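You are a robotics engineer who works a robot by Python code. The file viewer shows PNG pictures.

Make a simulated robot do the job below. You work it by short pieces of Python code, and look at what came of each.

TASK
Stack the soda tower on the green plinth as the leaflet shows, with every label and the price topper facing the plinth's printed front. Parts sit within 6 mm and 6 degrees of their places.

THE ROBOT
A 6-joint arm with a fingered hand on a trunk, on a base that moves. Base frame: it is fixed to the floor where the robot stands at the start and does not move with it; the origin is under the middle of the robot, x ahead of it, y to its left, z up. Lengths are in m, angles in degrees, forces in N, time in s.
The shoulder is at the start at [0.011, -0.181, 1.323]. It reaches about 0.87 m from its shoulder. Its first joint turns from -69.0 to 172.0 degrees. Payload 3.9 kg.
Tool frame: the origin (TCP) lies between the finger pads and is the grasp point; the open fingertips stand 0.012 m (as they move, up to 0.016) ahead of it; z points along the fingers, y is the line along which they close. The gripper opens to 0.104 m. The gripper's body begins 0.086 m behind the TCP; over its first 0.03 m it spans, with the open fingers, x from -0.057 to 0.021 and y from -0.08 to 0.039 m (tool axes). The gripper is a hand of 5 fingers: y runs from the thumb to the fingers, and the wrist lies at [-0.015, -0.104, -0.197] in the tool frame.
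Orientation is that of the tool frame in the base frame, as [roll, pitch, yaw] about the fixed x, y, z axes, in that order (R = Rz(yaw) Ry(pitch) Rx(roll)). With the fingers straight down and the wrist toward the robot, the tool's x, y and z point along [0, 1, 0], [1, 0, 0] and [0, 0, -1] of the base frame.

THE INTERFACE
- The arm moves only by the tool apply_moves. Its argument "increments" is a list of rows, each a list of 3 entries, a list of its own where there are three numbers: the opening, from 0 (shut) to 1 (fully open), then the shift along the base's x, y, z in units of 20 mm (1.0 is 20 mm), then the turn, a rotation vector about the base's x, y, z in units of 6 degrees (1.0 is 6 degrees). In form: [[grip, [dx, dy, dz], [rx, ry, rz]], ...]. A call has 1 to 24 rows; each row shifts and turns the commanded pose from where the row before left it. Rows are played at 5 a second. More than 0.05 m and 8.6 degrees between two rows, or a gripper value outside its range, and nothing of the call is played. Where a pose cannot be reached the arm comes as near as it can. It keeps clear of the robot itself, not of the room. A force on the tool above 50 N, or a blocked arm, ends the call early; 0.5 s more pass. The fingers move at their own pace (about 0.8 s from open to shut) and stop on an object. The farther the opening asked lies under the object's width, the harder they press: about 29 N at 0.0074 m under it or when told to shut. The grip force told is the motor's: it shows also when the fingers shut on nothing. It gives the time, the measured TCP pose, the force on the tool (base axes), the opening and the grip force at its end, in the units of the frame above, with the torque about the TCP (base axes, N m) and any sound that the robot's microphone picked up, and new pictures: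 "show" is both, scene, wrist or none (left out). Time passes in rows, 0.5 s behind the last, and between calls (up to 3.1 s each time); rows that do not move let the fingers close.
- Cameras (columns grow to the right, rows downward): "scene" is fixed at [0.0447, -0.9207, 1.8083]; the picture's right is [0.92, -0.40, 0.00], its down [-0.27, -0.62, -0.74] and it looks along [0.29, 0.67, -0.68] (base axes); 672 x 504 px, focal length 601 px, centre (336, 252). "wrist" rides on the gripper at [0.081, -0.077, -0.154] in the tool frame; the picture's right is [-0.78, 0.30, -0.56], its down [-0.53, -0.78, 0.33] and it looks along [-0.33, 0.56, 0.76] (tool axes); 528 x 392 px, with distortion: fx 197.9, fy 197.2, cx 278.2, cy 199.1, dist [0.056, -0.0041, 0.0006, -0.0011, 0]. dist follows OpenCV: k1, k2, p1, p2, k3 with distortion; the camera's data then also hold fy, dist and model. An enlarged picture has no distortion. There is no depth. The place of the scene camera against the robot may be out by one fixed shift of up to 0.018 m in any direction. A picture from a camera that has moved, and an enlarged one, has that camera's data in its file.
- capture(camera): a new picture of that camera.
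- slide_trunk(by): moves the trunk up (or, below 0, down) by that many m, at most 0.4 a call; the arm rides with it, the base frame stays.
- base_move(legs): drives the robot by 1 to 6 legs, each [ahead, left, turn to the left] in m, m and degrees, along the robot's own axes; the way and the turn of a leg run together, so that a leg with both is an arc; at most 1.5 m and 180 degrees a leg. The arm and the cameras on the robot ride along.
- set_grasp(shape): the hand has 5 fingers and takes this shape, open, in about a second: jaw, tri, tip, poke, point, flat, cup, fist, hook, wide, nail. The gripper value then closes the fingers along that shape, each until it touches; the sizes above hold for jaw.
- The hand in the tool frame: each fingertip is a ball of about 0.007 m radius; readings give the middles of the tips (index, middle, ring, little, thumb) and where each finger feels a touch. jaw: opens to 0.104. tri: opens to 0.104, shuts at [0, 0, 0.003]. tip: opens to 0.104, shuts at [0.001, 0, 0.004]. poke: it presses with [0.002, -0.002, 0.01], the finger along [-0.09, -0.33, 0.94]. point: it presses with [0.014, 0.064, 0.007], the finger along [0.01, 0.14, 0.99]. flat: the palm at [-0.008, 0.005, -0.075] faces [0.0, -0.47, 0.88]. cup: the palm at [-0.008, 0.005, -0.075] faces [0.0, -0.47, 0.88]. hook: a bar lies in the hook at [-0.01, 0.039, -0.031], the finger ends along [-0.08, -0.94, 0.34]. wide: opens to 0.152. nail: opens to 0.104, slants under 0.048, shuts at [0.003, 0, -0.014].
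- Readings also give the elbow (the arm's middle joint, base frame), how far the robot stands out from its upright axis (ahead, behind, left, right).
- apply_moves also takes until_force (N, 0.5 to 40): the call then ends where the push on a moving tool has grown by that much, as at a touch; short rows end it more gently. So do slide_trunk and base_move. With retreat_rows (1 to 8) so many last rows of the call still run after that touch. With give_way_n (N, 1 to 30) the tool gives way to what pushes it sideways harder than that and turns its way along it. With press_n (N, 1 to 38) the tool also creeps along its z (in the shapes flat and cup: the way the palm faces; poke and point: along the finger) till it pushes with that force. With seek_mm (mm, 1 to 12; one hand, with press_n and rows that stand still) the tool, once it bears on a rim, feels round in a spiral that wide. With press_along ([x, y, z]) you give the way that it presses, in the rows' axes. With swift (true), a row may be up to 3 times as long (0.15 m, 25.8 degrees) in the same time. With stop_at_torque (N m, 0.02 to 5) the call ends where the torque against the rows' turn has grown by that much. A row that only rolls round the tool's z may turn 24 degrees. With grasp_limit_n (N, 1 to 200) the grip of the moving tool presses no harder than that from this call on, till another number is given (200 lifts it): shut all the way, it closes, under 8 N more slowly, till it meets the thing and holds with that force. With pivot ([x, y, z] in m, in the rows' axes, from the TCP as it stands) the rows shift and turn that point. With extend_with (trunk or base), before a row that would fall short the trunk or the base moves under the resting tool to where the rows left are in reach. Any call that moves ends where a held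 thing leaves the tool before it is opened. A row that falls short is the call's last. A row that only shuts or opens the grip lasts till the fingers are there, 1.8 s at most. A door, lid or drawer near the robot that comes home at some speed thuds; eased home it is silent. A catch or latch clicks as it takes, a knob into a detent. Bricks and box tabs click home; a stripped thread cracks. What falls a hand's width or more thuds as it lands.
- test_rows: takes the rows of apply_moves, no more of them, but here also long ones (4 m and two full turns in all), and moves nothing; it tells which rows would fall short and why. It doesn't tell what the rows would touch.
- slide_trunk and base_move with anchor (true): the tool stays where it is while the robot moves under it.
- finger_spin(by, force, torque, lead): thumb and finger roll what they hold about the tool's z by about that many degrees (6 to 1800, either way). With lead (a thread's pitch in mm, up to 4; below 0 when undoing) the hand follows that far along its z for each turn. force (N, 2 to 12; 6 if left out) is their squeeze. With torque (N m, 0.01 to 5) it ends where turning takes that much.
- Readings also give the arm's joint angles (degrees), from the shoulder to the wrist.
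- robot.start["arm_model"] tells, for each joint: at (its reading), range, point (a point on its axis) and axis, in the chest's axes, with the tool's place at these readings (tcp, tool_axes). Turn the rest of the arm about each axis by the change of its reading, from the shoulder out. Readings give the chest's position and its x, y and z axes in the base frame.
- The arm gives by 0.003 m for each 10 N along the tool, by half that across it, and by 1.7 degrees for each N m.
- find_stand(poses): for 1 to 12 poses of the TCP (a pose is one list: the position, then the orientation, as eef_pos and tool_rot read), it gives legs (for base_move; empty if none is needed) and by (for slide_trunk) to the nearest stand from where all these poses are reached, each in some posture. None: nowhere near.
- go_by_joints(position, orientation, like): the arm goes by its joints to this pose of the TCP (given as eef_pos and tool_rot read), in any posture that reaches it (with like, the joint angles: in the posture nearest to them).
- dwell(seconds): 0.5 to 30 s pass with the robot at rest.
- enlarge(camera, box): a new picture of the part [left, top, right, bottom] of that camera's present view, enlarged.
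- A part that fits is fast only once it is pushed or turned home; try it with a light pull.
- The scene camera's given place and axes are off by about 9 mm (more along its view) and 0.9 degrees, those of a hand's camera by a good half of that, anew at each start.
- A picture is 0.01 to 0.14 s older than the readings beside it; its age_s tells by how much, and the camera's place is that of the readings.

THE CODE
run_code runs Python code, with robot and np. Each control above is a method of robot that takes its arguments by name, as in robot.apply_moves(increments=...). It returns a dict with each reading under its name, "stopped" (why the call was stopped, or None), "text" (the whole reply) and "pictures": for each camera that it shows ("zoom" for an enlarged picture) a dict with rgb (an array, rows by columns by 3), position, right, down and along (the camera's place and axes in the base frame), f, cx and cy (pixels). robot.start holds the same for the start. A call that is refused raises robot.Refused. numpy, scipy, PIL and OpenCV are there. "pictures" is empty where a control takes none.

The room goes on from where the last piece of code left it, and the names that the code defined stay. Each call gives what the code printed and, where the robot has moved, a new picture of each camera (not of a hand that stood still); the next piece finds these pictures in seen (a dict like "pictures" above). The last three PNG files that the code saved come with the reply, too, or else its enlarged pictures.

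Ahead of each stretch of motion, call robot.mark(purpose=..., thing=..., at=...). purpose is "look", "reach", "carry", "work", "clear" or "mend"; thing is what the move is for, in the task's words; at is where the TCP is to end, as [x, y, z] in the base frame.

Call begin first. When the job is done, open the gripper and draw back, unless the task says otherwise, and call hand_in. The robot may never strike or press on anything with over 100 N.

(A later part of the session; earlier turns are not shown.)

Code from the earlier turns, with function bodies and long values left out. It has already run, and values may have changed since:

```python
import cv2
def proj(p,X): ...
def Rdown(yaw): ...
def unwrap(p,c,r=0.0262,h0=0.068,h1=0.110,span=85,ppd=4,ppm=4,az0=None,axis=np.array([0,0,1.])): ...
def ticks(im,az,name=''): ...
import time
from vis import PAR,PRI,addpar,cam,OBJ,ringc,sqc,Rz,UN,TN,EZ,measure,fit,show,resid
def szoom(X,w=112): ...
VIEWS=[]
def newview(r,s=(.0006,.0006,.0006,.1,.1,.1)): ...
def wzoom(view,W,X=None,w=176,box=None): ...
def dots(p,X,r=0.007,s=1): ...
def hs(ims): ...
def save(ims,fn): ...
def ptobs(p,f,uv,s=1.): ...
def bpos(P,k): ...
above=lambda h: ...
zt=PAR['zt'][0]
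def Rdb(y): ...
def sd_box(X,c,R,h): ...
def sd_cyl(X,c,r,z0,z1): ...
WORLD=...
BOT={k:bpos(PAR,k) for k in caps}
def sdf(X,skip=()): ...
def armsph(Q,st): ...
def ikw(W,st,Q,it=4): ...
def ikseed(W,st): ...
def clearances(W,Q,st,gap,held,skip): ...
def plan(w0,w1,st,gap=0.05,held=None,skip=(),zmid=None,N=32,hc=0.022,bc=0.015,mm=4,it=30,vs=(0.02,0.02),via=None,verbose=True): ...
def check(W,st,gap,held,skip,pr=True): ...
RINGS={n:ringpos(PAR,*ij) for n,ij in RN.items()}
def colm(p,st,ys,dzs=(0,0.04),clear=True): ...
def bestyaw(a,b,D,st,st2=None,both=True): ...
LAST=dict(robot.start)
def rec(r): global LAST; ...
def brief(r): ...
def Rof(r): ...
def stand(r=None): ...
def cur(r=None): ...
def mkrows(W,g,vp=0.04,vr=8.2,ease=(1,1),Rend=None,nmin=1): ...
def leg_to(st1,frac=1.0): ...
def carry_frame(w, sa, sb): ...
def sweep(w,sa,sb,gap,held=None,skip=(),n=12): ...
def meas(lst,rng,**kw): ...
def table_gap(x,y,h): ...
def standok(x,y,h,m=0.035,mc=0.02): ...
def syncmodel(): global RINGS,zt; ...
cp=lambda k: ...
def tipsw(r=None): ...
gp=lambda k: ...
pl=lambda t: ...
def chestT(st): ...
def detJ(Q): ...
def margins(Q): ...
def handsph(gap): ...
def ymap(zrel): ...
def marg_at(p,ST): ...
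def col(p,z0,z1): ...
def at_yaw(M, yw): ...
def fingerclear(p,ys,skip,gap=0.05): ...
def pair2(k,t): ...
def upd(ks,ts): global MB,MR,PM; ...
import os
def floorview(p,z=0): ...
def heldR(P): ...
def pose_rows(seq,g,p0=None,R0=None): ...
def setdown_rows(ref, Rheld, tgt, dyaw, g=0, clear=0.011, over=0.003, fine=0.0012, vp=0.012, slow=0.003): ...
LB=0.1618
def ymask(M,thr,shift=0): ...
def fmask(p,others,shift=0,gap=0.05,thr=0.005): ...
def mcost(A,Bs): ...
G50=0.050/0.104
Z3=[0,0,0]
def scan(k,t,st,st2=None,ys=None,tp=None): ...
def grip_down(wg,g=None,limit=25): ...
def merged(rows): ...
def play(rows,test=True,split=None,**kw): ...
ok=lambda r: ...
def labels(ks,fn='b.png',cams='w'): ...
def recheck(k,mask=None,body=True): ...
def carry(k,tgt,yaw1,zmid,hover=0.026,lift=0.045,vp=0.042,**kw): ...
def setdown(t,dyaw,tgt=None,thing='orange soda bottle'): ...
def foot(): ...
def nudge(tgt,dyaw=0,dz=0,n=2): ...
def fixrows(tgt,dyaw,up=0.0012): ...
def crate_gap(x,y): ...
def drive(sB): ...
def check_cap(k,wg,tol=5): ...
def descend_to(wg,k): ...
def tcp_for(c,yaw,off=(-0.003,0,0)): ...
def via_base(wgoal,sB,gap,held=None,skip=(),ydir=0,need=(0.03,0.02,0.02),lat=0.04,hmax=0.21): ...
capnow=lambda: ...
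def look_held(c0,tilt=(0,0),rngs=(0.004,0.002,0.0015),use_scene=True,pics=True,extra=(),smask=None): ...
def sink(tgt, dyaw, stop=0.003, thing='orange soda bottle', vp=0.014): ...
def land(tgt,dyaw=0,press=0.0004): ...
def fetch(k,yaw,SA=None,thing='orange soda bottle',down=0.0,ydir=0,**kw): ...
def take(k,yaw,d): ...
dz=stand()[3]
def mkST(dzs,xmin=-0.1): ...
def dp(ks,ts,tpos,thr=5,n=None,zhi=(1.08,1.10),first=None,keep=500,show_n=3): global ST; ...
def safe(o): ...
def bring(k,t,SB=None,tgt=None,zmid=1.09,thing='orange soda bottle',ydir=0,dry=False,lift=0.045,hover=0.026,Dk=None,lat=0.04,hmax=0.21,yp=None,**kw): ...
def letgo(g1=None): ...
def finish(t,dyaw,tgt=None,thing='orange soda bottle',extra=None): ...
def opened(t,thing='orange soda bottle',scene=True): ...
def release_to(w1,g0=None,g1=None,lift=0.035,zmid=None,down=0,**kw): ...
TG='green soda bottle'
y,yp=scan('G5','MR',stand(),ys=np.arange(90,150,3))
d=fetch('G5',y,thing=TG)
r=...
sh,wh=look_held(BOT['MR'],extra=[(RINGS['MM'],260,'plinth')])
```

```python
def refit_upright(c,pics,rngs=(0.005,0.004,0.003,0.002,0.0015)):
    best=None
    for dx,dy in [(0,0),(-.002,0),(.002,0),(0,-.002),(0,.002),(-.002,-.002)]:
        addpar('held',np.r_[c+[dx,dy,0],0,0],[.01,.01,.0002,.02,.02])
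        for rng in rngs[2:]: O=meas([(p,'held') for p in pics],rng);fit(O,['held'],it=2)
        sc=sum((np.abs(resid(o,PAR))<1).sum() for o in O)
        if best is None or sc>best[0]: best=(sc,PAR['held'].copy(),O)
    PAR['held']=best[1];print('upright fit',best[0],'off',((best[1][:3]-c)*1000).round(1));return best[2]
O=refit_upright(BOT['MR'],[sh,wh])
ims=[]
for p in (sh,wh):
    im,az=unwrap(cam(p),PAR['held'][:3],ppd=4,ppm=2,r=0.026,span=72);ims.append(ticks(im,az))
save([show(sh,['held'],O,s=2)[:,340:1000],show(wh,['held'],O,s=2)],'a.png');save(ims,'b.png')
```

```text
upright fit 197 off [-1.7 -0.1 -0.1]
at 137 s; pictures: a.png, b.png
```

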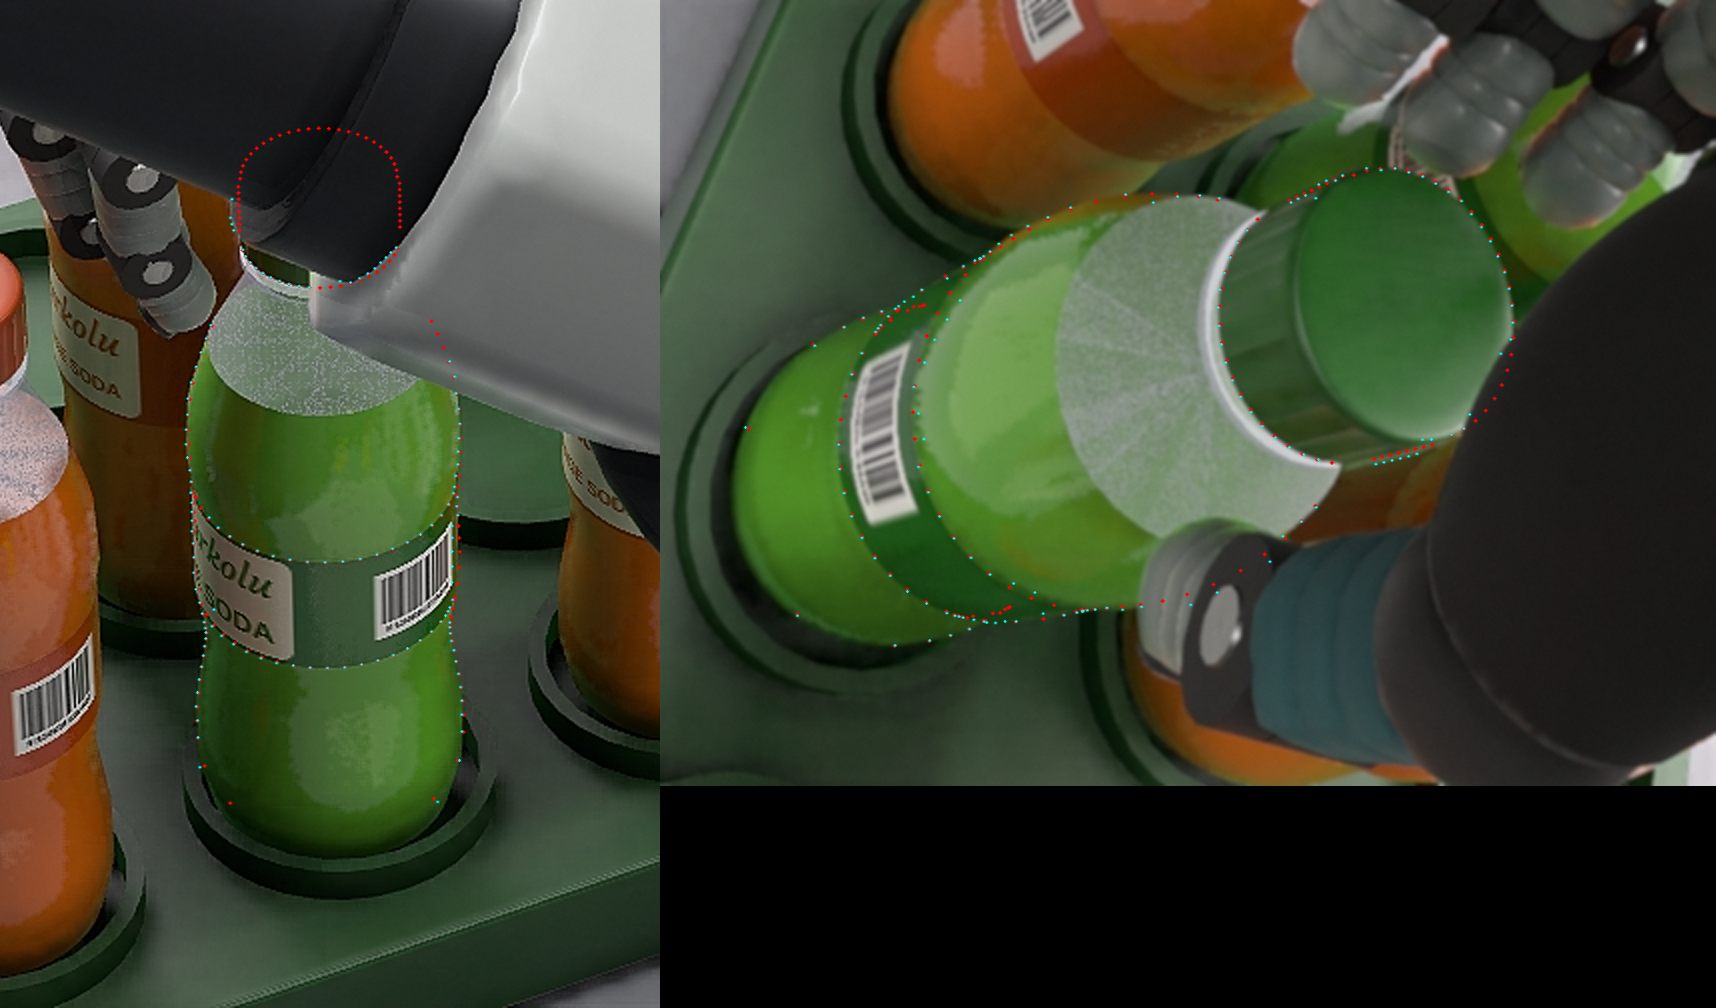

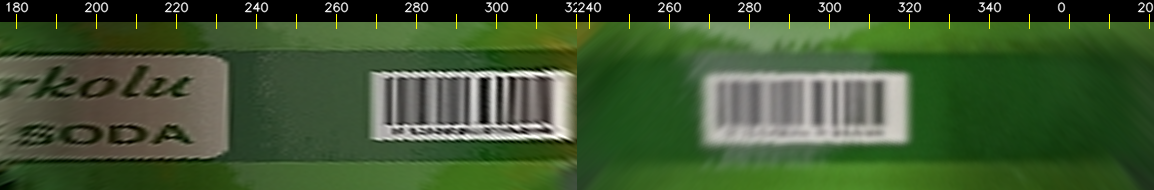

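```python
BOT['MR']=PAR['held'][:3].copy()
def look_held(c0,tilt=(0,0),use_scene=True,pics=True,extra=(),smask=None,upright=False):
    Wp=robot.capture(camera='wrist')['pictures']['wrist'];newview(LAST,(.001,.001,.001,.15,.15,.15));vn=VIEWS[-1][0]
    sh=szoom(c0-[0,0,0.085]);wh=wzoom(VIEWS[-1],Wp,c0-[0,0,0.05],120)
    ref=[(wzoom(VIEWS[-1],Wp,X,w),n) for X,w,n in extra]+[(wh,n) for X,w,n in extra[:1]];RO=[]
    def notarm(p):
        hsv=cv2.cvtColor(p['rgb'],cv2.COLOR_RGB2HSV);m=cv2.dilate(((hsv[...,1]>85)&(hsv[...,2]>30)).astype(np.uint8),np.ones((9,9),np.uint8))
        return lambda uv,X:m[np.clip(uv[:,1].astype(int),0,m.shape[0]-1),np.clip(uv[:,0].astype(int),0,m.shape[1]-1)]>0
    if ref:
        for rng in (0.003,0.0015): RO=meas(ref,rng,thr=3);fit(RO,[vn],it=2)
    lst=([(sh,'held',smask or notarm(sh))] if use_scene else [])+[(wh,'held',notarm(wh))];best=None
    for k,(dx,dy,dz_,tx,ty) in enumerate([(0,0,0,0,0),(0,0,0,0,0),(-2,0,0,0,0),(2,0,0,0,0),(0,2,0,0,0),(0,-2,0,0,0),(0,0,2,0,0),(0,0,-2,0,0),(0,0,0,1.2,0),(0,0,0,-1.2,0),(0,0,0,0,1.2),(0,0,0,0,-1.2)]):
        if upright and (dz_ or tx or ty): continue
        addpar('held',np.r_[c0+np.array([dx,dy,dz_])/1000,tilt[0]+tx,tilt[1]+ty],[.004,.004,.0004,.03,.03] if upright else [.004,.004,.003,3,3],np.r_[c0,tilt])
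        for rng in ((0.004,0.002,0.0012) if k==0 else (0.0025,0.0015,0.0012)): HO=meas(lst,rng);fit(HO,['held'],it=2)
        sc=sum(np.exp(-resid(o,PAR)**2).sum() for o in HO)
        if best is None or sc>best[0]: best=(sc,PAR['held'].copy())
    PAR['held']=best[1];HO=meas(lst,0.001);fit(HO+RO,['held',vn],it=3)
    print('held',PAR['held'],'rel',Rof(LAST).T@(PAR['held'][:3]-LAST['eef_pos']),'res',[(len(o['idx']),round(float(np.median(np.abs(resid(o,PAR)))),2)) for o in HO+RO],'view',PAR[vn][:3])
    if pics:
        a=hs([show(sh,['held'],HO,s=1)[60:452,170:500],show(wh,['held'],HO+RO,s=1)]);ims=[]
        for p in (sh,wh):
            im,az=unwrap(cam(p),PAR['held'][:3],ppd=3,ppm=2,r=0.026,axis=heldR(PAR)[:,2],span=71);ims.append(ticks(im,az))
        b=hs(ims);Wd=max(a.shape[1],b.shape[1]);pad=lambda i:np.hstack([i,np.zeros((i.shape[0],Wd-i.shape[1],3),np.uint8)])
        save(np.vstack([pad(a),pad(b)]),'a.png')
    return sh,wh
def opened(t,thing='orange soda bottle',scene=True,extra=None):
    robot.mark(purpose='clear',thing=thing,at=LAST['eef_pos'])
    r=play(letgo())
    look_held(BOT[t],extra=extra or [(RINGS['MM'],260,'plinth')],use_scene=scene,upright=True);print('cap off',(PAR['held'][:3]-BOT[t])*1000);BOT[t]=PAR['held'][:3].copy();return r
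def finish(t,dyaw,tgt=None,thing='orange soda bottle',extra=None):
    tgt=RINGS[t] if tgt is None else tgt;extra=extra or [(RINGS['MM'],260,'plinth')]
    r=sink(tgt,dyaw,thing=thing)
    if not ok(r): return
    look_held(tgt+[0,0,LB+0.003],extra=extra);off=(foot()-tgt)*1000;print('foot off',off)
    if np.linalg.norm(off[:2])>3 or not 0.8<off[2]<5.5: print('stopped to look');return
    r=play(land(tgt,press=0.0013));BOT[t]=tgt+[0,0,LB]
    if ok(r) and r['force'][2]<-1.8: r=play([[0,[0,0,-0.04],Z3]])
    return r
capnow=lambda:np.array(LAST['eef_pos'])+Rof(LAST)@[-0.004,-0.0005,0]
SA=(0.02,0.06,62)
y,yp=scan('G3','ML',SA+(dz,),ys=np.arange(111,160,3))
d=fetch('G3',y,SA,thing=TG)
if d is not None:
    r=take('G3',y,d);r=bring('G3','ML',thing=TG,bc=0.019,zmid=1.06)
    if ok(r): sh,wh=look_held(capnow(),extra=[(RINGS['MM'],260,'plinth')]);print('foot off',(foot()-RINGS['ML'])*1000)
```

```text
G3 ML yaw 141.0 -> 256.0 margins 10.0 12.7 fingers 0.0244 0.018
via [0. 0. 0. 0.] clear [0.1218 0.021  1.    ] base ok True [  0.5527   0.4618   0.9443 138.6   ]
{'ik': 0.0, 'margin': 10.118, 'arm': 0.042, 'hand': 0.02, 'held': 1.0, 'trunk': 0.131, 'dq': 8.733, 'len': 0.431, 'ztop': 0.97} at (np.int64(6), np.int64(8))
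18 rows
pos [0.5517, 0.4615, 0.9452] rot [-179.9, -0.1, 138.7] F [-0.6, -0.6, -0.4] gap 0.0473 0.0 base [-0.0144, -0.023, 59.6] chest [-0.0215, -0.0429, 1.2979] t 142.3  
   > joints allow a turn about the tool's z of: [40.0, -40.0]
pos [0.5665, 0.5667, 0.9453] rot [-179.9, 0.0, 141.0] F [0.0, 0.3, 0.0] gap 0.0473 0.1 base [0.0197, 0.062, 62.0] chest [0.0151, 0.0391, 1.2977] t 144.1  
gaps 0.051 0.059
cap off (mm) [-0.4 -0.5 -0.1] 57
{'ik': 0.0, 'margin': 10.594, 'arm': 0.105, 'hand': 0.025, 'held': 1.0, 'trunk': 0.168, 'dq': 6.281, 'len': 0.037, 'ztop': 0.945} at (np.int64(6), np.int64(6))
pos [0.5663, 0.5671, 0.9078] rot [180.0, 0.0, 141.0] F [0.4, 0.0, -0.3] gap 0.0222 9.1 base [0.0197, 0.0619, 62.0] chest [0.0151, 0.0377, 1.2992] t 146.8  
   > touch: [[0.0042, 0.0148, 0.0043], [-0.0099, 0.0141, 0.0049], -, -, [0.0005, -0.0137, 0.0036]]
   > joints allow a turn about the tool's z of: [30.0, -30.0]
{'ik': 0.0, 'margin': 13.744, 'arm': 0.027, 'hand': 0.035, 'held': 0.019, 'trunk': 0.123, 'dq': 4.683, 'len': 0.408, 'ztop': 0.978} at (np.int64(0), np.int64(6))
[[  0.5663   0.5671   0.9528 141.    ]
 [  0.5433   0.558    0.9648 155.3017]
 [  0.5096   0.5229   0.9737 169.6144]
 [  0.4926   0.4679   0.9772 183.9476]
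 [  0.4776   0.4071   0.9773 198.3077]
 [  0.463    0.3451   0.9752 212.6971]
 [  0.4488   0.2842   0.9713 227.1137]
 [  0.4364   0.2305   0.9662 241.5512]
 [  0.431    0.2074   0.9604 256.    ]]
16 rows
pos [0.4324, 0.2079, 0.9605] rot [179.8, 0.0, -104.0] F [-0.4, 0.5, -3.4] gap 0.0207 12.7 base [0.0197, 0.0619, 62.0] chest [0.0151, 0.0352, 1.2972] t 151.1  
   > touch: [[0.0036, 0.014, 0.0048], [-0.009, 0.0154, 0.0044], -, -, [-0.001, -0.0139, 0.0028]]
   > joints allow a turn about the tool's z of: [20.0, -10.0]
held [ 0.4311  0.2114  0.9616 -0.9804 -0.4641] rel [-0.0031  0.0021 -0.0011] res [(48, 0.45), (116, 0.39), (179, 0.31), (53, 0.35)] view [-0.0001  0.0001 -0.0002]
foot off [ 0.6648 -1.6187 26.2965]
at 151 s; pictures: scene, wrist, b.png, a.png
```

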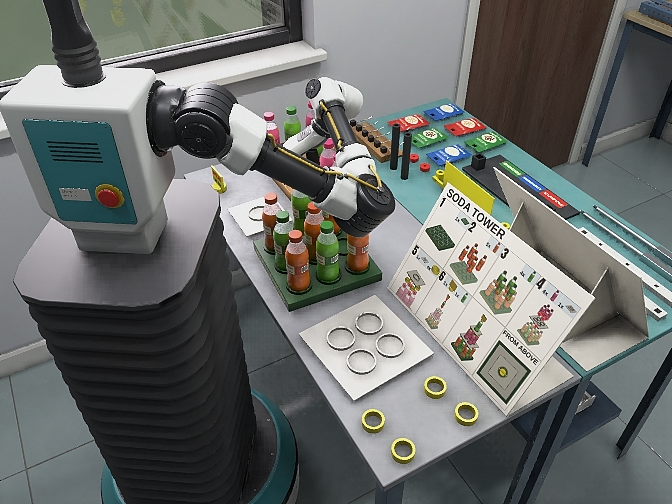

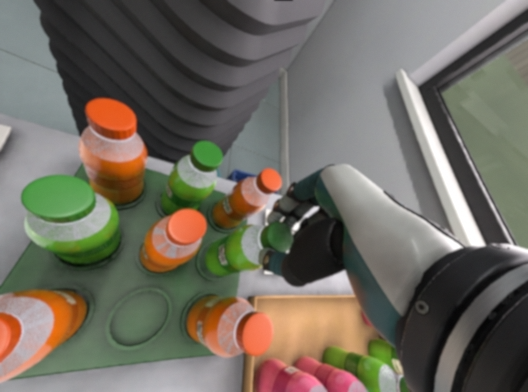

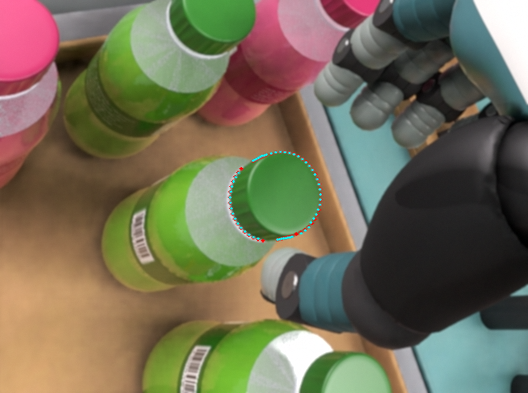

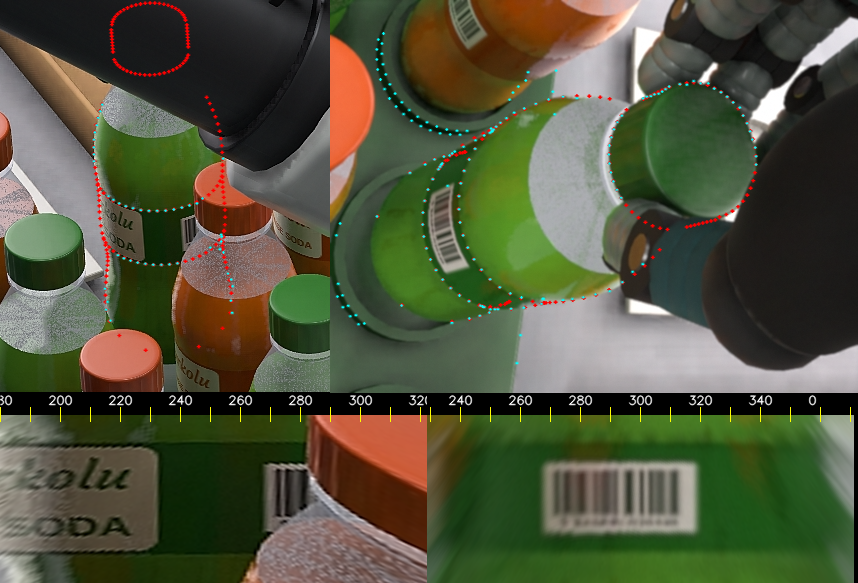

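```python
r=finish('ML',1.0,thing=TG)
if ok(r): r=opened('ML',TG)
```

```text
pos [0.4318, 0.2066, 0.9388] rot [179.3, 0.5, -103.1] F [0.8, 0.1, -3.4] gap 0.0207 13.2 base [0.0197, 0.0619, 62.0] chest [0.015, 0.0351, 1.2972] t 152.2  
   > touch: [[0.0039, 0.0147, 0.0045], [-0.0093, 0.0153, 0.0034], -, -, [-0.0015, -0.0146, 0.0028]]
   > joints allow a turn about the tool's z of: [30.0, -10.0]
held [ 0.4324  0.2097  0.9384 -0.2708 -0.0618] rel [-0.0032  0.0001  0.0005] res [(54, 0.74), (123, 0.42), (174, 0.29), (57, 0.41)] view [-0.0012  0.0003  0.0003]
foot off [ 0.8572 -1.3111  2.9949]
pos [0.4311, 0.2081, 0.9344] rot [179.3, 0.5, -103.0] F [-0.1, 0.2, 0.6] gap 0.0207 13.2 base [0.0197, 0.0619, 62.0] chest [0.0149, 0.0352, 1.2973] t 152.8  
   > touch: [[0.0042, 0.0137, 0.004], [-0.0089, 0.0159, 0.0043], -, -, [-0.0012, -0.0144, 0.0035]]
   > joints allow a turn about the tool's z of: [30.0, -10.0]
pos [0.4304, 0.208, 0.9339] rot [179.3, 0.5, -103.1] F [0.4, -0.5, 0.1] gap 0.0469 0.0 base [0.0197, 0.0619, 62.0] chest [0.0147, 0.035, 1.2973] t 154.8  
   > mean force: [0.1, -0.1, 0.48]
   > joints allow a turn about the tool's z of: [30.0, -10.0]
held [ 0.4313  0.2112  0.9354 -0.0047  0.0002] rel [-0.0034 -0.0001 -0.0015] res [(37, 0.37), (126, 0.52), (158, 0.29), (56, 0.34)] view [-0.0001 -0.002  -0.0003]
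cap off [-0.4337  0.9523  0.0252]
at 155 s; pictures: scene, wrist, a.png
```

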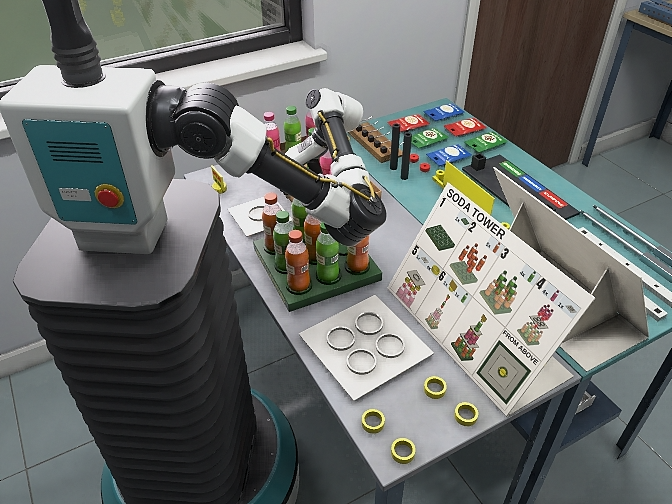

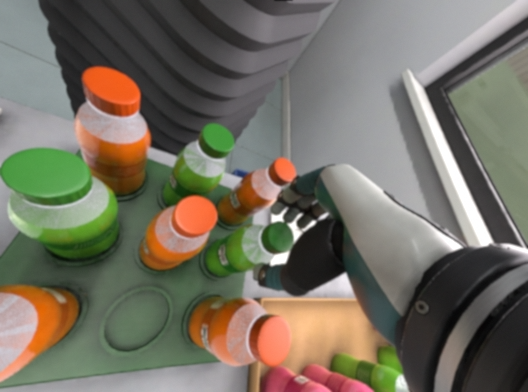

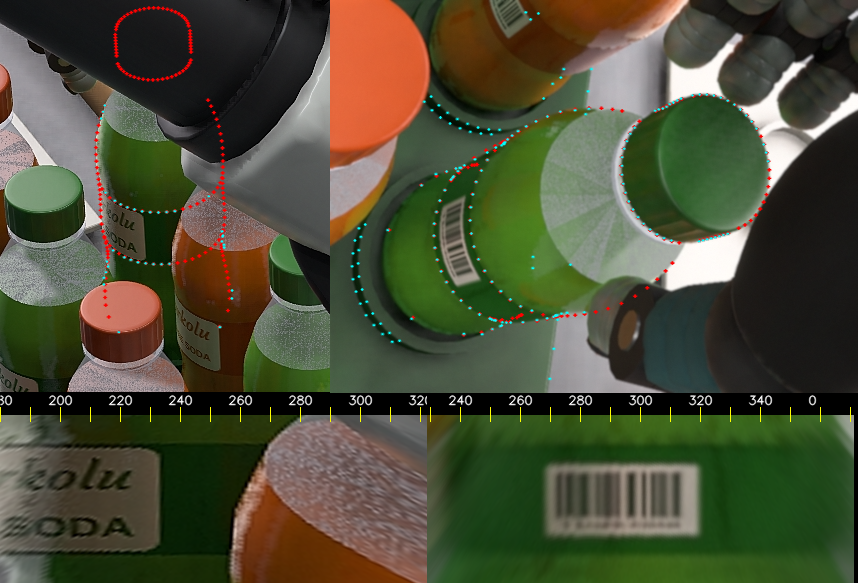

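```python
y,yp=scan('G4','BM',stand(),ys=np.arange(90,150,3))
d=fetch('G4',y,thing=TG)
if d is not None:
    r=take('G4',y,d);r=bring('G4','BM',thing=TG,bc=0.019,zmid=1.11)
    if ok(r): sh,wh=look_held(capnow(),extra=[(RINGS['MM'],260,'plinth')]);print('foot off',(foot()-RINGS['BM'])*1000)
os.remove('b.png')
```

```text
G4 BM yaw 126.0 -> 265.9 margins 15.3 13.3 fingers 0.0464 0.0175
{'ik': 0.0, 'margin': 14.367, 'arm': 0.025, 'hand': 0.023, 'held': 1.0, 'trunk': 0.121, 'dq': 5.154, 'len': 0.325, 'ztop': 0.969} at (np.int64(9), np.int64(8))
18 rows
pos [0.5745, 0.496, 0.9438] rot [179.7, 0.0, 126.2] F [-0.2, -0.4, 0.2] gap 0.047 0.1 base [0.0197, 0.0619, 62.0] chest [0.0141, 0.0379, 1.2976] t 159.5  
   > joints allow a turn about the tool's z of: [60.0, -80.0]
cap off (mm) [-0.1 -0.6 -0.3] 58
{'ik': 0.0, 'margin': 15.003, 'arm': 0.06, 'hand': 0.046, 'held': 1.0, 'trunk': 0.118, 'dq': 4.468, 'len': 0.036, 'ztop': 0.944} at (np.int64(6), np.int64(5))
pos [0.575, 0.4943, 0.9088] rot [-179.9, 0.4, 126.2] F [0.1, -0.4, -0.5] gap 0.0211 12.8 base [0.0197, 0.0619, 62.0] chest [0.0141, 0.038, 1.2976] t 162.0  
   > touch: [[0.0036, 0.0144, 0.0039], [-0.0085, 0.0149, 0.0038], -, -, [-0.0017, -0.0136, 0.003]]
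   > joints allow a turn about the tool's z of: [60.0, -80.0]
{'ik': 0.0, 'margin': 3.821, 'arm': 0.053, 'hand': 0.034, 'held': 0.018, 'trunk': 0.126, 'dq': 8.688, 'len': 0.569, 'ztop': 1.117} at (np.int64(79), np.int64(8))
[[  0.575    0.4943   0.9538 126.2   ]
 [  0.5576   0.4816   1.0117 143.269 ]
 [  0.5334   0.4361   1.0552 160.6817]
 [  0.518    0.3746   1.0859 179.3944]
 [  0.5035   0.308    1.1063 200.9261]
 [  0.4915   0.2404   1.1167 225.9074]
 [  0.4907   0.1791   1.1093 251.0293]
 [  0.5051   0.1441   1.0516 264.6505]
 [  0.5122   0.1321   0.9604 266.1   ]]
22 rows
pos [0.5117, 0.131, 0.9594] rot [-180.0, -0.1, -94.2] F [0.1, -0.3, -2.9] gap 0.0212 13.0 base [0.0197, 0.0619, 62.0] chest [0.0161, 0.0351, 1.2978] t 167.7  
   > touch: [[0.0043, 0.0139, 0.0042], [-0.0096, 0.0142, 0.0039], -, -, [0.0003, -0.0144, 0.0032]]
   > joints allow a turn about the tool's z of: [10.0, -10.0]
held [ 0.5113  0.1349  0.9612 -0.9809 -0.4195] rel [-0.0039  0.0007 -0.0018] res [(134, 0.31), (136, 0.78), (261, 0.68), (104, 0.43)] view [-0.0001  0.0009 -0.0005]
foot off [ 0.1468 -2.9161 25.8844]
at 168 s; pictures: scene, wrist, a.png
```

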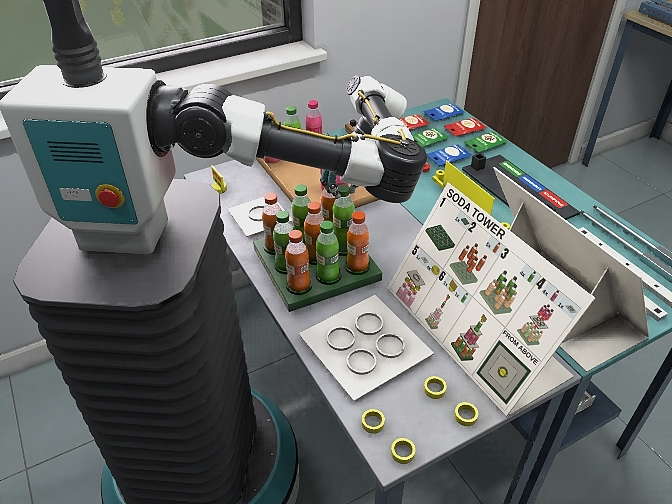

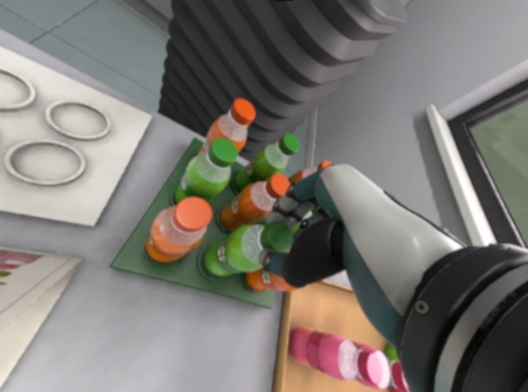

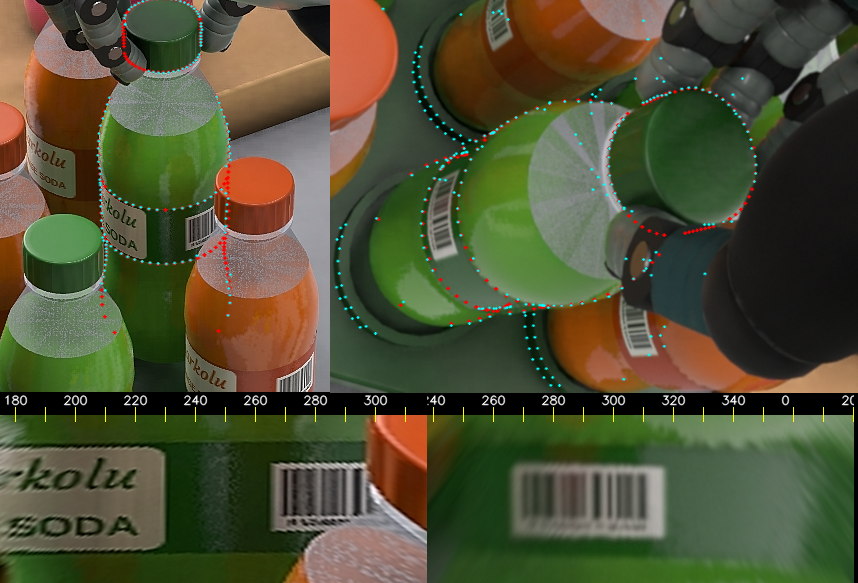

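```python
r=finish('BM',2.6,thing=TG)
if ok(r): r=opened('BM',TG)
print({t:((BOT[t]-RINGS[t])[:2]*1000).round(1).tolist() for t in RINGS})
```

```text
pos [0.5115, 0.131, 0.9372] rot [179.6, 0.8, -91.7] F [0.3, -0.3, -3.0] gap 0.0214 13.0 base [0.0197, 0.0619, 62.0] chest [0.0161, 0.0351, 1.2978] t 168.9  
   > touch: [[0.0039, 0.014, 0.0045], [-0.0095, 0.0149, 0.0045], -, -, [0.0006, -0.0139, 0.0025]]
   > joints allow a turn about the tool's z of: [20.0, -10.0]
held [ 0.513   0.1349  0.9377 -0.7743  0.0109] rel [-0.0039 -0.0014 -0.0004] res [(100, 0.37), (123, 0.61), (285, 0.68), (119, 0.46)] view [ 0.0001  0.0007 -0.0007]
foot off [ 0.6529 -2.3533  2.2975]
pos [0.512, 0.1338, 0.9347] rot [179.6, 0.8, -91.7] F [-0.9, 0.3, -0.2] gap 0.0214 13.2 base [0.0197, 0.0619, 62.0] chest [0.0156, 0.0349, 1.2979] t 169.8  
   > touch: [[0.0041, 0.0142, 0.0039], [-0.0084, 0.0142, 0.0038], -, -, [-0.0002, -0.0142, 0.003]]
   > joints allow a turn about the tool's z of: [20.0, -10.0]
pos [0.5121, 0.1336, 0.934] rot [179.6, 0.8, -91.7] F [-0.4, -0.7, 0.5] gap 0.0488 0.0 base [0.0197, 0.0619, 62.0] chest [0.0157, 0.035, 1.2979] t 171.8  
   > mean force: [-0.17, -0.41, 0.42]
   > joints allow a turn about the tool's z of: [20.0, -10.0]
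held [ 0.5126  0.1366  0.9354 -0.0013 -0.0027] rel [-0.0031 -0.0004 -0.0013] res [(107, 0.4), (135, 0.57), (244, 0.44), (112, 0.44)] view [ 0.0001  0.0003 -0.001 ]
cap off [ 0.2602  1.5895 -0.0228]
{'FL': [0.0, 0.0], 'ML': [-0.4, 1.0], 'BL': [1.3, 0.8], 'FM': [-1.0, 0.4], 'MM': [0.6, -0.2], 'BM': [0.3, 1.6], 'FR': [0.0, 0.0], 'MR': [-1.7, -0.1], 'BR': [1.1, 0.0]}
at 172 s; pictures: scene, wrist, a.png
```

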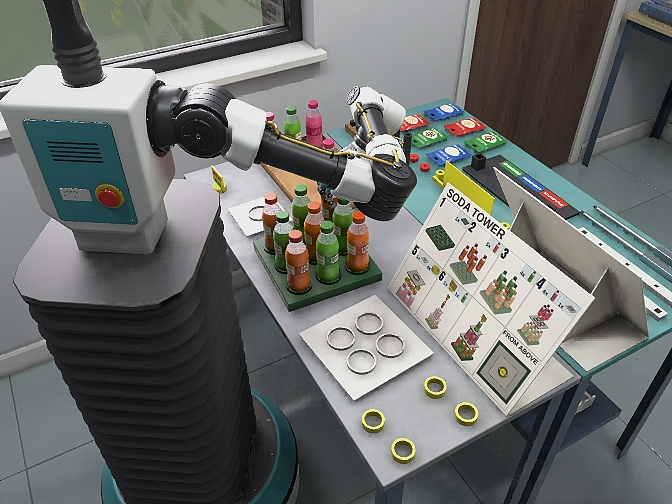

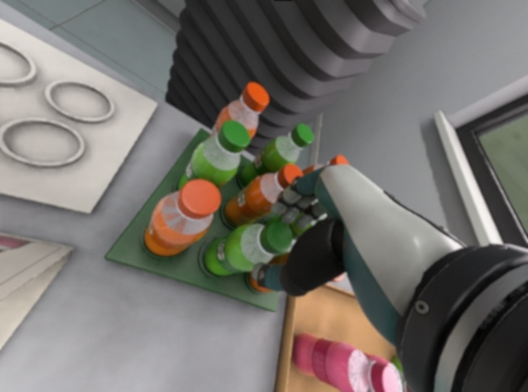

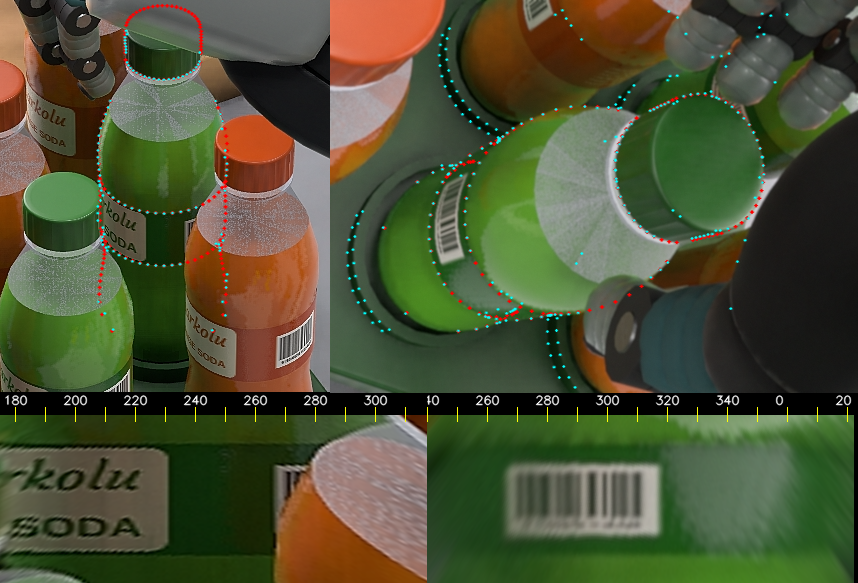

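```python
print(PAR['bb'],PAR['bbdim'],PAR['sb'],PAR['sbdim'],PAR['plinth'],zt)
DZ=0.005
def boardtcp(c,yaw): return np.r_[np.array(c)-Rdown(yaw)@np.array([-0.011,0,0]),yaw]
cb0=np.r_[PAR['bb'][:2],zt+PAR['bbdim'][0]+DZ+0.012];cb1=np.r_[PAR['plinth'][:2],RINGS['MM'][2]+LB+0.003+DZ+0.012]
def evalW(Wl,st):
    Q,e=ikseed(np.array(Wl),st);m=np.where(e<0.001,margins(Q).min(1),-20);X,r,tb=armsph(Q,st)
    return np.minimum(np.minimum(m,((sdf(X)-r).min(1)-0.015)*400),(tb.min(1)-0.02)*400)
res=[]
for x in (-0.1,-0.06,-0.02):
  for y in (-0.06,0,0.06):
    for h in (20,30,40,50):
      for dz_ in (-0.023,-0.08):
        Wl=[]
        for ya in (56,146,236):
            Wl+=[boardtcp(cb0,ya),boardtcp(cb0+[0,0,0.1],ya),boardtcp(cb0+[0,0,0.21],ya-4),boardtcp((cb0+cb1)/2*[1,1,0]+[0,0,0.99],ya-6),boardtcp(cb1+[0,0,0.03],ya-9),boardtcp(cb1,ya-9)]
        m=evalW(Wl,(x,y,h,dz_)).reshape(3,-1).min(1)
        res+=[(round(m[i],1),ya,(x,y,h,dz_)) for i,ya in enumerate((56,146,236))]
res.sort(key=lambda r:-r[0])
for ya in (56,146,236):
    for dz_ in (-0.023,-0.08): print([r for r in res if r[1]==ya and r[2][3]==dz_][:5])
```

```text
[ 0.4362 -0.1587 10.9394] [0.0119 0.1076 0.039 ] [0.3622 0.3762 6.2586] [0.012  0.0685] [0.4344 0.1324 1.9706] 0.7435880222352543
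[(np.float64(-2.6), 56, (-0.1, 0, 40, -0.023)), (np.float64(-4.3), 56, (-0.1, -0.06, 40, -0.023)), (np.float64(-7.8), 56, (-0.1, 0.06, 30, -0.023)), (np.float64(-10.6), 56, (-0.06, -0.06, 40, -0.023)), (np.float64(-11.3), 56, (-0.1, 0, 30, -0.023))]
[(np.float64(-8.3), 56, (-0.1, 0.06, 30, -0.08)), (np.float64(-11.9), 56, (-0.1, 0, 30, -0.08)), (np.float64(-12.2), 56, (-0.1, -0.06, 40, -0.08)), (np.float64(-13.3), 56, (-0.1, -0.06, 30, -0.08)), (np.float64(-15.7), 56, (-0.06, -0.06, 40, -0.08))]
[(np.float64(-5.3), 146, (-0.1, 0.06, 20, -0.023)), (np.float64(-7.9), 146, (-0.1, -0.06, 30, -0.023)), (np.float64(-12.7), 146, (-0.1, 0, 20, -0.023)), (np.float64(-18.1), 146, (-0.1, -0.06, 20, -0.023)), (np.float64(-20.0), 146, (-0.1, -0.06, 40, -0.023))]
[(np.float64(-13.6), 146, (-0.1, 0, 20, -0.08)), (np.float64(-19.2), 146, (-0.1, -0.06, 20, -0.08)), (np.float64(-20.0), 146, (-0.1, -0.06, 30, -0.08)), (np.float64(-20.0), 146, (-0.1, -0.06, 40, -0.08)), (np.float64(-20.0), 146, (-0.1, -0.06, 50, -0.08))]
[(np.float64(-5.4), 236, (-0.1, -0.06, 40, -0.023)), (np.float64(-6.6), 236, (-0.1, 0, 40, -0.023)), (np.float64(-7.9), 236, (-0.06, -0.06, 40, -0.023)), (np.float64(-12.6), 236, (-0.1, 0.06, 30, -0.023)), (np.float64(-13.5), 236, (-0.06, 0, 30, -0.023))]
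[(np.float64(-11.2), 236, (-0.1, -0.06, 40, -0.08)), (np.float64(-16.8), 236, (-0.1, 0, 30, -0.08)), (np.float64(-17.6), 236, (-0.1, 0.06, 30, -0.08)), (np.float64(-18.5), 236, (-0.06, 0.06, 30, -0.08)), (np.float64(-19.0), 236, (-0.06, -0.06, 30, -0.08))]
at 172 s; pictures: none, as the robot has not moved
```

```python
Wp=robot.capture(camera='wrist')['pictures']['wrist'];Wc=cam(dict(Wp,cam='wrist',view='none',tcp=np.array(LAST['eef_pos'])))
def floorview(p,z=0):
    xs=np.arange(0.5,-1.1,-0.004);ys=np.arange(0.8,-1.0,-0.004);X,Y=np.meshgrid(xs,ys,indexing='ij')
    P=np.stack([X,Y,np.full(X.shape,z)],-1).reshape(-1,3);uv=proj(p,P)
    d=(P-p['position']);c=d@p['along']/np.linalg.norm(d,axis=1);uv[c<0.45]=-10
    uv=uv.reshape(*X.shape,2).astype(np.float32);im=cv2.remap(p['rgb'],uv[...,0],uv[...,1],cv2.INTER_LINEAR)
    for (x,y) in [(-0.1,0.02),(-0.2,0)]: cv2.circle(im,(int((0.8-y)/0.004),int((0.5-x)/0.004)),int(0.285/0.004),(255,255,0),1)
    return im
Wfr=[r for n,r in VIEWS if 'pictures' in r and 'wrist' in r['pictures'] and abs(r['tool_rot'][2]+66)<2][0]['pictures']['wrist']
save([floorview(Wc),floorview(Wfr),floorview(cam(dict(seen['scene'],cam='scene')))],'a.png')
tab={}
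for x in (-0.18,-0.14,-0.1,-0.06):
  for y in (-0.14,-0.08,-0.02,0.04):
    for h in (0,10,20,30,40,50):
        Wl=[]
        for ya in (56,146):
            Wl+=[boardtcp(cb0,ya),boardtcp(cb0+[0,0,0.1],ya),boardtcp(cb0+[0,0,0.21],ya-4),boardtcp((cb0+cb1)/2*[1,1,0]+[0,0,0.99],ya-6),boardtcp(cb1+[0,0,0.03],ya-9),boardtcp(cb1,ya-9)]
        tab[(x,y,h)]=evalW(Wl,(x,y,h,-0.023)).reshape(2,-1)
for i,ya in enumerate((56,146)):
    print(ya,'all',sorted([(round(float(v[i].min()),1),k) for k,v in tab.items()],reverse=True)[:6])
    print(ya,'pick',sorted([(round(float(v[i,:3].min()),1),k) for k,v in tab.items() if k[0]>=-0.1],reverse=True)[:6])
    print(ya,'place',sorted([(round(float(v[i,4:].min()),1),k) for k,v in tab.items() if k[0]>=-0.1],reverse=True)[:6])
```

```text
56 all [(6.8, (-0.18, -0.02, 40)), (5.7, (-0.18, -0.08, 40)), (2.8, (-0.14, -0.02, 40)), (2.2, (-0.18, 0.04, 30)), (1.6, (-0.18, -0.08, 50)), (1.1, (-0.14, -0.08, 40))]
56 pick [(9.5, (-0.1, 0.04, 20)), (5.4, (-0.1, 0.04, 30)), (4.6, (-0.1, -0.08, 30)), (4.4, (-0.06, 0.04, 20)), (4.4, (-0.1, -0.02, 30)), (2.7, (-0.06, 0.04, 30))]
56 place [(3.6, (-0.1, -0.08, 50)), (3.3, (-0.1, -0.14, 50)), (1.0, (-0.1, 0.04, 40)), (0.5, (-0.1, -0.02, 50)), (-0.8, (-0.06, -0.02, 50)), (-1.5, (-0.06, -0.08, 50))]
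146 all [(8.8, (-0.18, -0.14, 40)), (7.5, (-0.18, -0.02, 30)), (3.1, (-0.14, -0.14, 40)), (3.1, (-0.18, 0.04, 20)), (2.8, (-0.18, -0.08, 30)), (1.9, (-0.14, -0.02, 30))]
146 pick [(22.1, (-0.1, 0.04, 10)), (21.0, (-0.06, 0.04, 10)), (19.1, (-0.1, -0.02, 20)), (18.4, (-0.1, -0.08, 20)), (16.0, (-0.1, -0.14, 30)), (15.7, (-0.1, -0.02, 10))]
146 place [(21.0, (-0.1, -0.02, 50)), (18.7, (-0.1, 0.04, 40)), (15.5, (-0.1, -0.08, 50)), (14.5, (-0.06, -0.02, 50)), (10.8, (-0.06, 0.04, 40)), (9.1, (-0.1, 0.04, 50))]
at 172 s; pictures: a.png
```

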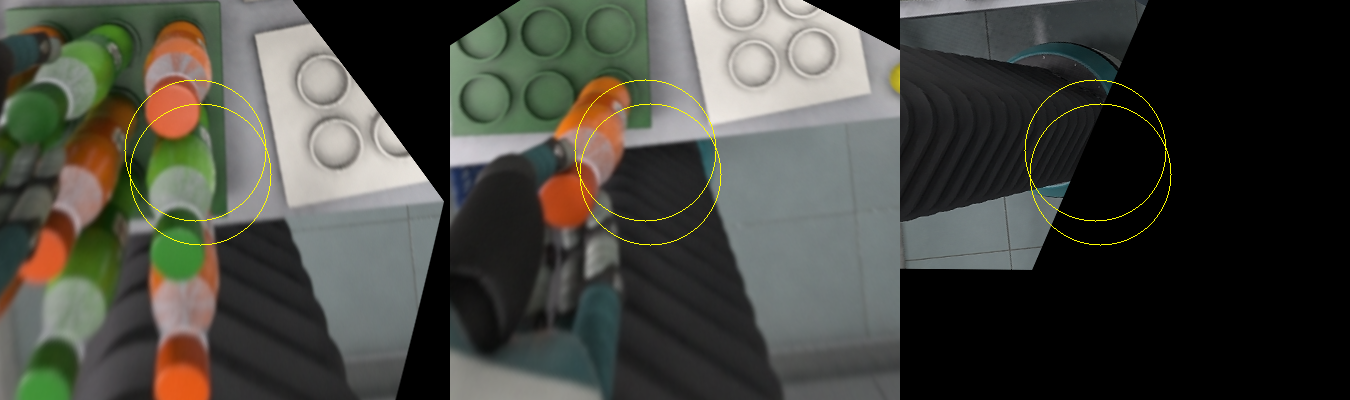

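```python
def tier2(c,ang,pi=0.039): return {n:np.array(c)+Rz(ang)@np.array([i*pi,j*pi,0]) for n,(i,j) in dict(fl=(-1,1),bl=(1,1),fr=(-1,-1),br=(1,-1)).items()}
R2=tier2(RINGS['MM']+[0,0,LB+0.003],PAR['plinth'][2])
STall=mkST((0.03,));t=time.time()
_stand=stand
stand=lambda r=None:(-0.08,0.0,45,0.03)
dp(['P1','P2','P3','P4'],list(R2),{t_:R2[t_]+[0,0,LB] for t_ in R2},zhi=(1.0,1.135),show_n=6,thr=4.5);print(time.time()-t)
stand=_stand
```

```text
7.32
   P1 fl [0.04, 0.08, 75.0, 0.03] [0.04, 0.04, 60.0, 0.03] [108, 114]
   P2 bl [0.04, 0.04, 60.0, 0.03] same [72]
   P4 fr [0.04, 0.08, 95.0, 0.03] [0.08, -0.2, 85.0, 0.03] [132, 138, 144]
   P3 br [0.08, -0.2, 85.0, 0.03] same [162]
7.33
   P4 fl [0.04, 0.08, 95.0, 0.03] [0.04, 0.04, 60.0, 0.03] [126]
   P2 bl [0.04, 0.04, 60.0, 0.03] same [72]
   P1 fr [0.04, 0.08, 75.0, 0.03] [0.04, -0.04, 60.0, 0.03] [108, 114]
   P3 br [0.04, -0.04, 60.0, 0.03] same [132]
7.56
   P1 fr [0.04, 0.08, 75.0, 0.03] [0.04, -0.04, 60.0, 0.03] [108, 114]
   P3 br [0.04, -0.04, 60.0, 0.03] same [132]
   P4 fl [0.06, 0.08, 95.0, 0.03] [0.08, -0.12, 85.0, 0.03] [132, 138, 144]
   P2 bl [0.08, -0.12, 85.0, 0.03] same [96]
7.83
   P1 fr [0.04, 0.08, 75.0, 0.03] [0.04, -0.04, 60.0, 0.03] [108, 114]
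   P3 br [0.04, -0.04, 60.0, 0.03] same [132]
   P4 bl [0.04, 0.08, 100.0, 0.03] [0.04, 0.02, 60.0, 0.03] [114]
   P2 fl [0.04, 0.02, 60.0, 0.03] same [78]
7.85
   P4 fr [0.06, 0.08, 95.0, 0.03] [0.04, -0.04, 60.0, 0.03] [120]
   P3 br [0.04, -0.04, 60.0, 0.03] same [132]
   P1 bl [0.02, 0.08, 80.0, 0.03] [0.0, 0.04, 60.0, 0.03] [102]
   P2 fl [0.0, 0.04, 60.0, 0.03] same [84]
8.09
   P3 br [0.0, 0.06, 45.0, 0.03] same [102, 108, 114]
   P4 fl [0.04, 0.08, 95.0, 0.03] [0.04, 0.04, 60.0, 0.03] [126]
   P2 bl [0.04, 0.04, 60.0, 0.03] same [72]
   P1 fr [0.04, 0.08, 70.0, 0.03] [0.04, -0.06, 65.0, 0.03] [126]
13.974090814590454
at 172 s; pictures: none, as the robot has not moved
```

```python
G90=0.090/0.104;TB='big tier board'
WORLD['bb']=('b',np.r_[PAR['bb'][:2],zt+0.012],Rz(PAR['bb'][2]),np.array([0.108,0.108,0.012]))
SA=(-0.08,0.04,12);ya=PAR['bb'][2]+135
wg=boardtcp(cb0,ya);wh_=wg+[0,0,0.04,0]
wA=via_base(wh_,SA,0.09,need=(0.03,0.022,0.02),hmax=0.24,lat=0.04)
rows=release_to(wA,G50,G90,vs=(1,0));print(len(rows))
robot.mark(purpose='reach',thing=TB,at=wg[:3].tolist())
r=play(rows)
if ok(r): r=drive(SA)
if ok(r):
    W=plan(cur(),wh_,stand(),0.09,via=[(cur()+wh_)/2],vs=(0,1),N=16,hc=0.018);r=play(mkrows(W,G90,vp=0.04))
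if ok(r):
    Wp=robot.capture(camera='wrist')['pictures']['wrist'];newview(LAST,(.001,.001,.001,.15,.15,.15));vn=VIEWS[-1][0]
    p=wzoom(VIEWS[-1],Wp,np.r_[PAR['bb'][:2],zt+0.012],300);p2=wzoom(VIEWS[-1],Wp,RINGS['MR'],220)
    for rng in (0.003,0.0015): RO=meas([(p,'bb'),(p2,'plinth')],rng);fit(RO,[vn],it=2)
    print(PAR[vn]);save([show(p,['bb'],RO,s=1),p2['rgb'],dots(szoom(np.array(LAST['eef_pos']),112),tipsw())],'a.png')
```

```text
via [0.   0.   0.16 0.  ] clear [0.0643 0.0231 1.    ] base ok True [  0.4932   0.3266   0.9725 195.9394]
{'ik': 0.0, 'margin': 11.309, 'arm': 0.064, 'hand': 0.021, 'held': 1.0, 'trunk': 0.203, 'dq': 3.241, 'len': 0.194, 'ztop': 0.973} at (np.int64(12), np.int64(8))
11
pos [0.4919, 0.3276, 0.9737] rot [-180.0, -0.5, -163.8] F [0.2, 0.4, -0.1] gap 0.0918 0.0 base [0.0197, 0.0619, 62.0] chest [0.0145, 0.0355, 1.2986] t 174.5  
   > joints allow a turn about the tool's z of: [140.0, -40.0]
pos [0.4299, -0.1462, 0.973] rot [180.0, -0.5, 146.6] F [-0.7, 0.2, 0.2] gap 0.0918 0.1 base [-0.0754, 0.0405, 12.3] chest [-0.1027, 0.0293, 1.2986] t 177.4  
gaps 0.059 0.18
{'ik': 0.0, 'margin': 23.569, 'arm': 0.148, 'hand': 0.031, 'held': 1.0, 'trunk': 0.15, 'dq': 1.675, 'len': 0.161, 'ztop': 0.973} at (np.int64(0), np.int64(8))
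pos [0.4263, -0.1517, 0.811] rot [179.9, -0.1, 146.0] F [0.1, -0.1, 0.2] gap 0.0918 0.1 base [-0.0754, 0.0405, 12.3] chest [-0.1021, 0.0284, 1.2989] t 179.0  
   > joints allow a turn about the tool's z of: [180.0, -80.0]
[-0.0001  0.0008  0.0008 -0.053  -0.0187  0.0557]
at 179 s; pictures: scene, wrist, a.png
```

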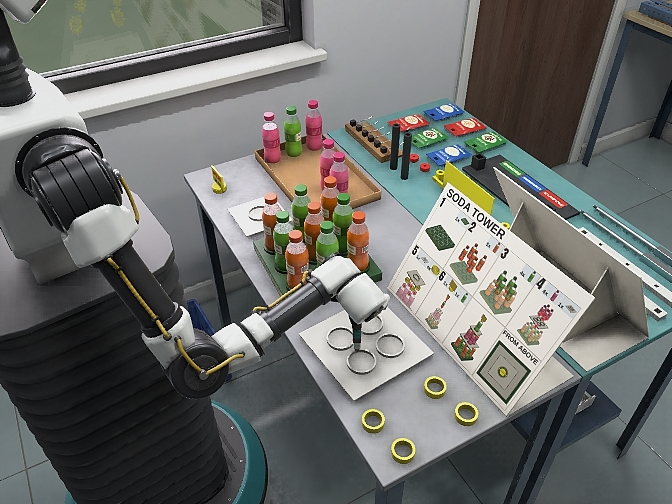

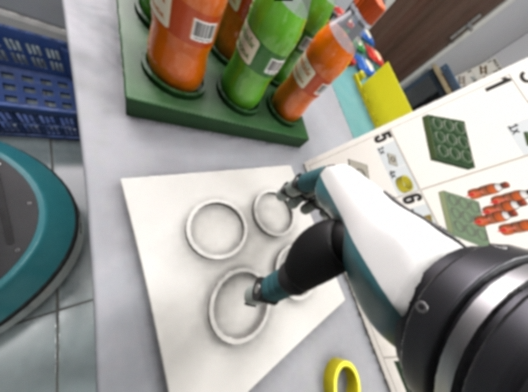

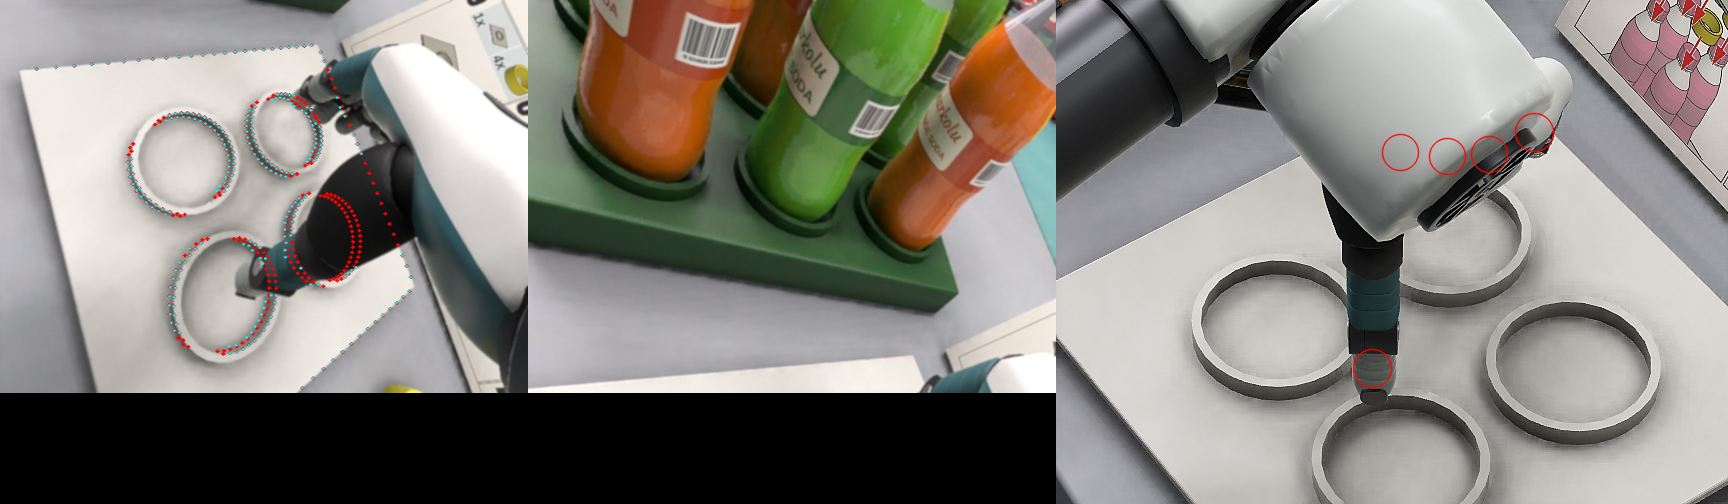

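```python
print(LAST['fingertips'])
p0=np.array(LAST['eef_pos']);e=PAR[vn][:3];R1=Rdown(ya);tg=wg[:3]-e
seq=[(np.r_[tg[:2],z],R1) for z in (0.80,0.79,0.783)]+[(np.r_[tg[:2],z],R1) for z in np.arange(0.7815,0.763,-0.0015)]
r=play(pose_rows(seq,G90),until_force=2.0)
Wp=robot.capture(camera='wrist')['pictures']['wrist'];newview(LAST)
save([wzoom(VIEWS[-1],Wp,box=[180,150,380,330])['rgb'],szoom(np.array(LAST['eef_pos']),84)['rgb']],'a.png')
```

```text
[[0.006, 0.0513, 0.0047], [-0.0116, 0.0519, 0.0042], [-0.0271, 0.0531, 0.0009], [-0.043, 0.051, -0.0164], [-0.0005, -0.0526, 0.0033]]
pos [0.4279, -0.1534, 0.7737] rot [179.9, 0.0, 146.0] F [0.2, 0.1, 0.2] gap 0.0918 0.0 base [-0.0754, 0.0405, 12.3] chest [-0.102, 0.0284, 1.2989] t 182.5 STOP stopped in row 12: the force on the tool changed by as much as was asked; the commanded pose now lies on the row's line, as far along as the tool got
   > joints allow a turn about the tool's z of: [210.0, -100.0]
   > stopped in row 12: the force on the tool changed by as much as was asked; the commanded pose now lies on the row's line, as far along as the tool got
at 182 s; pictures: scene, wrist, a.png
```

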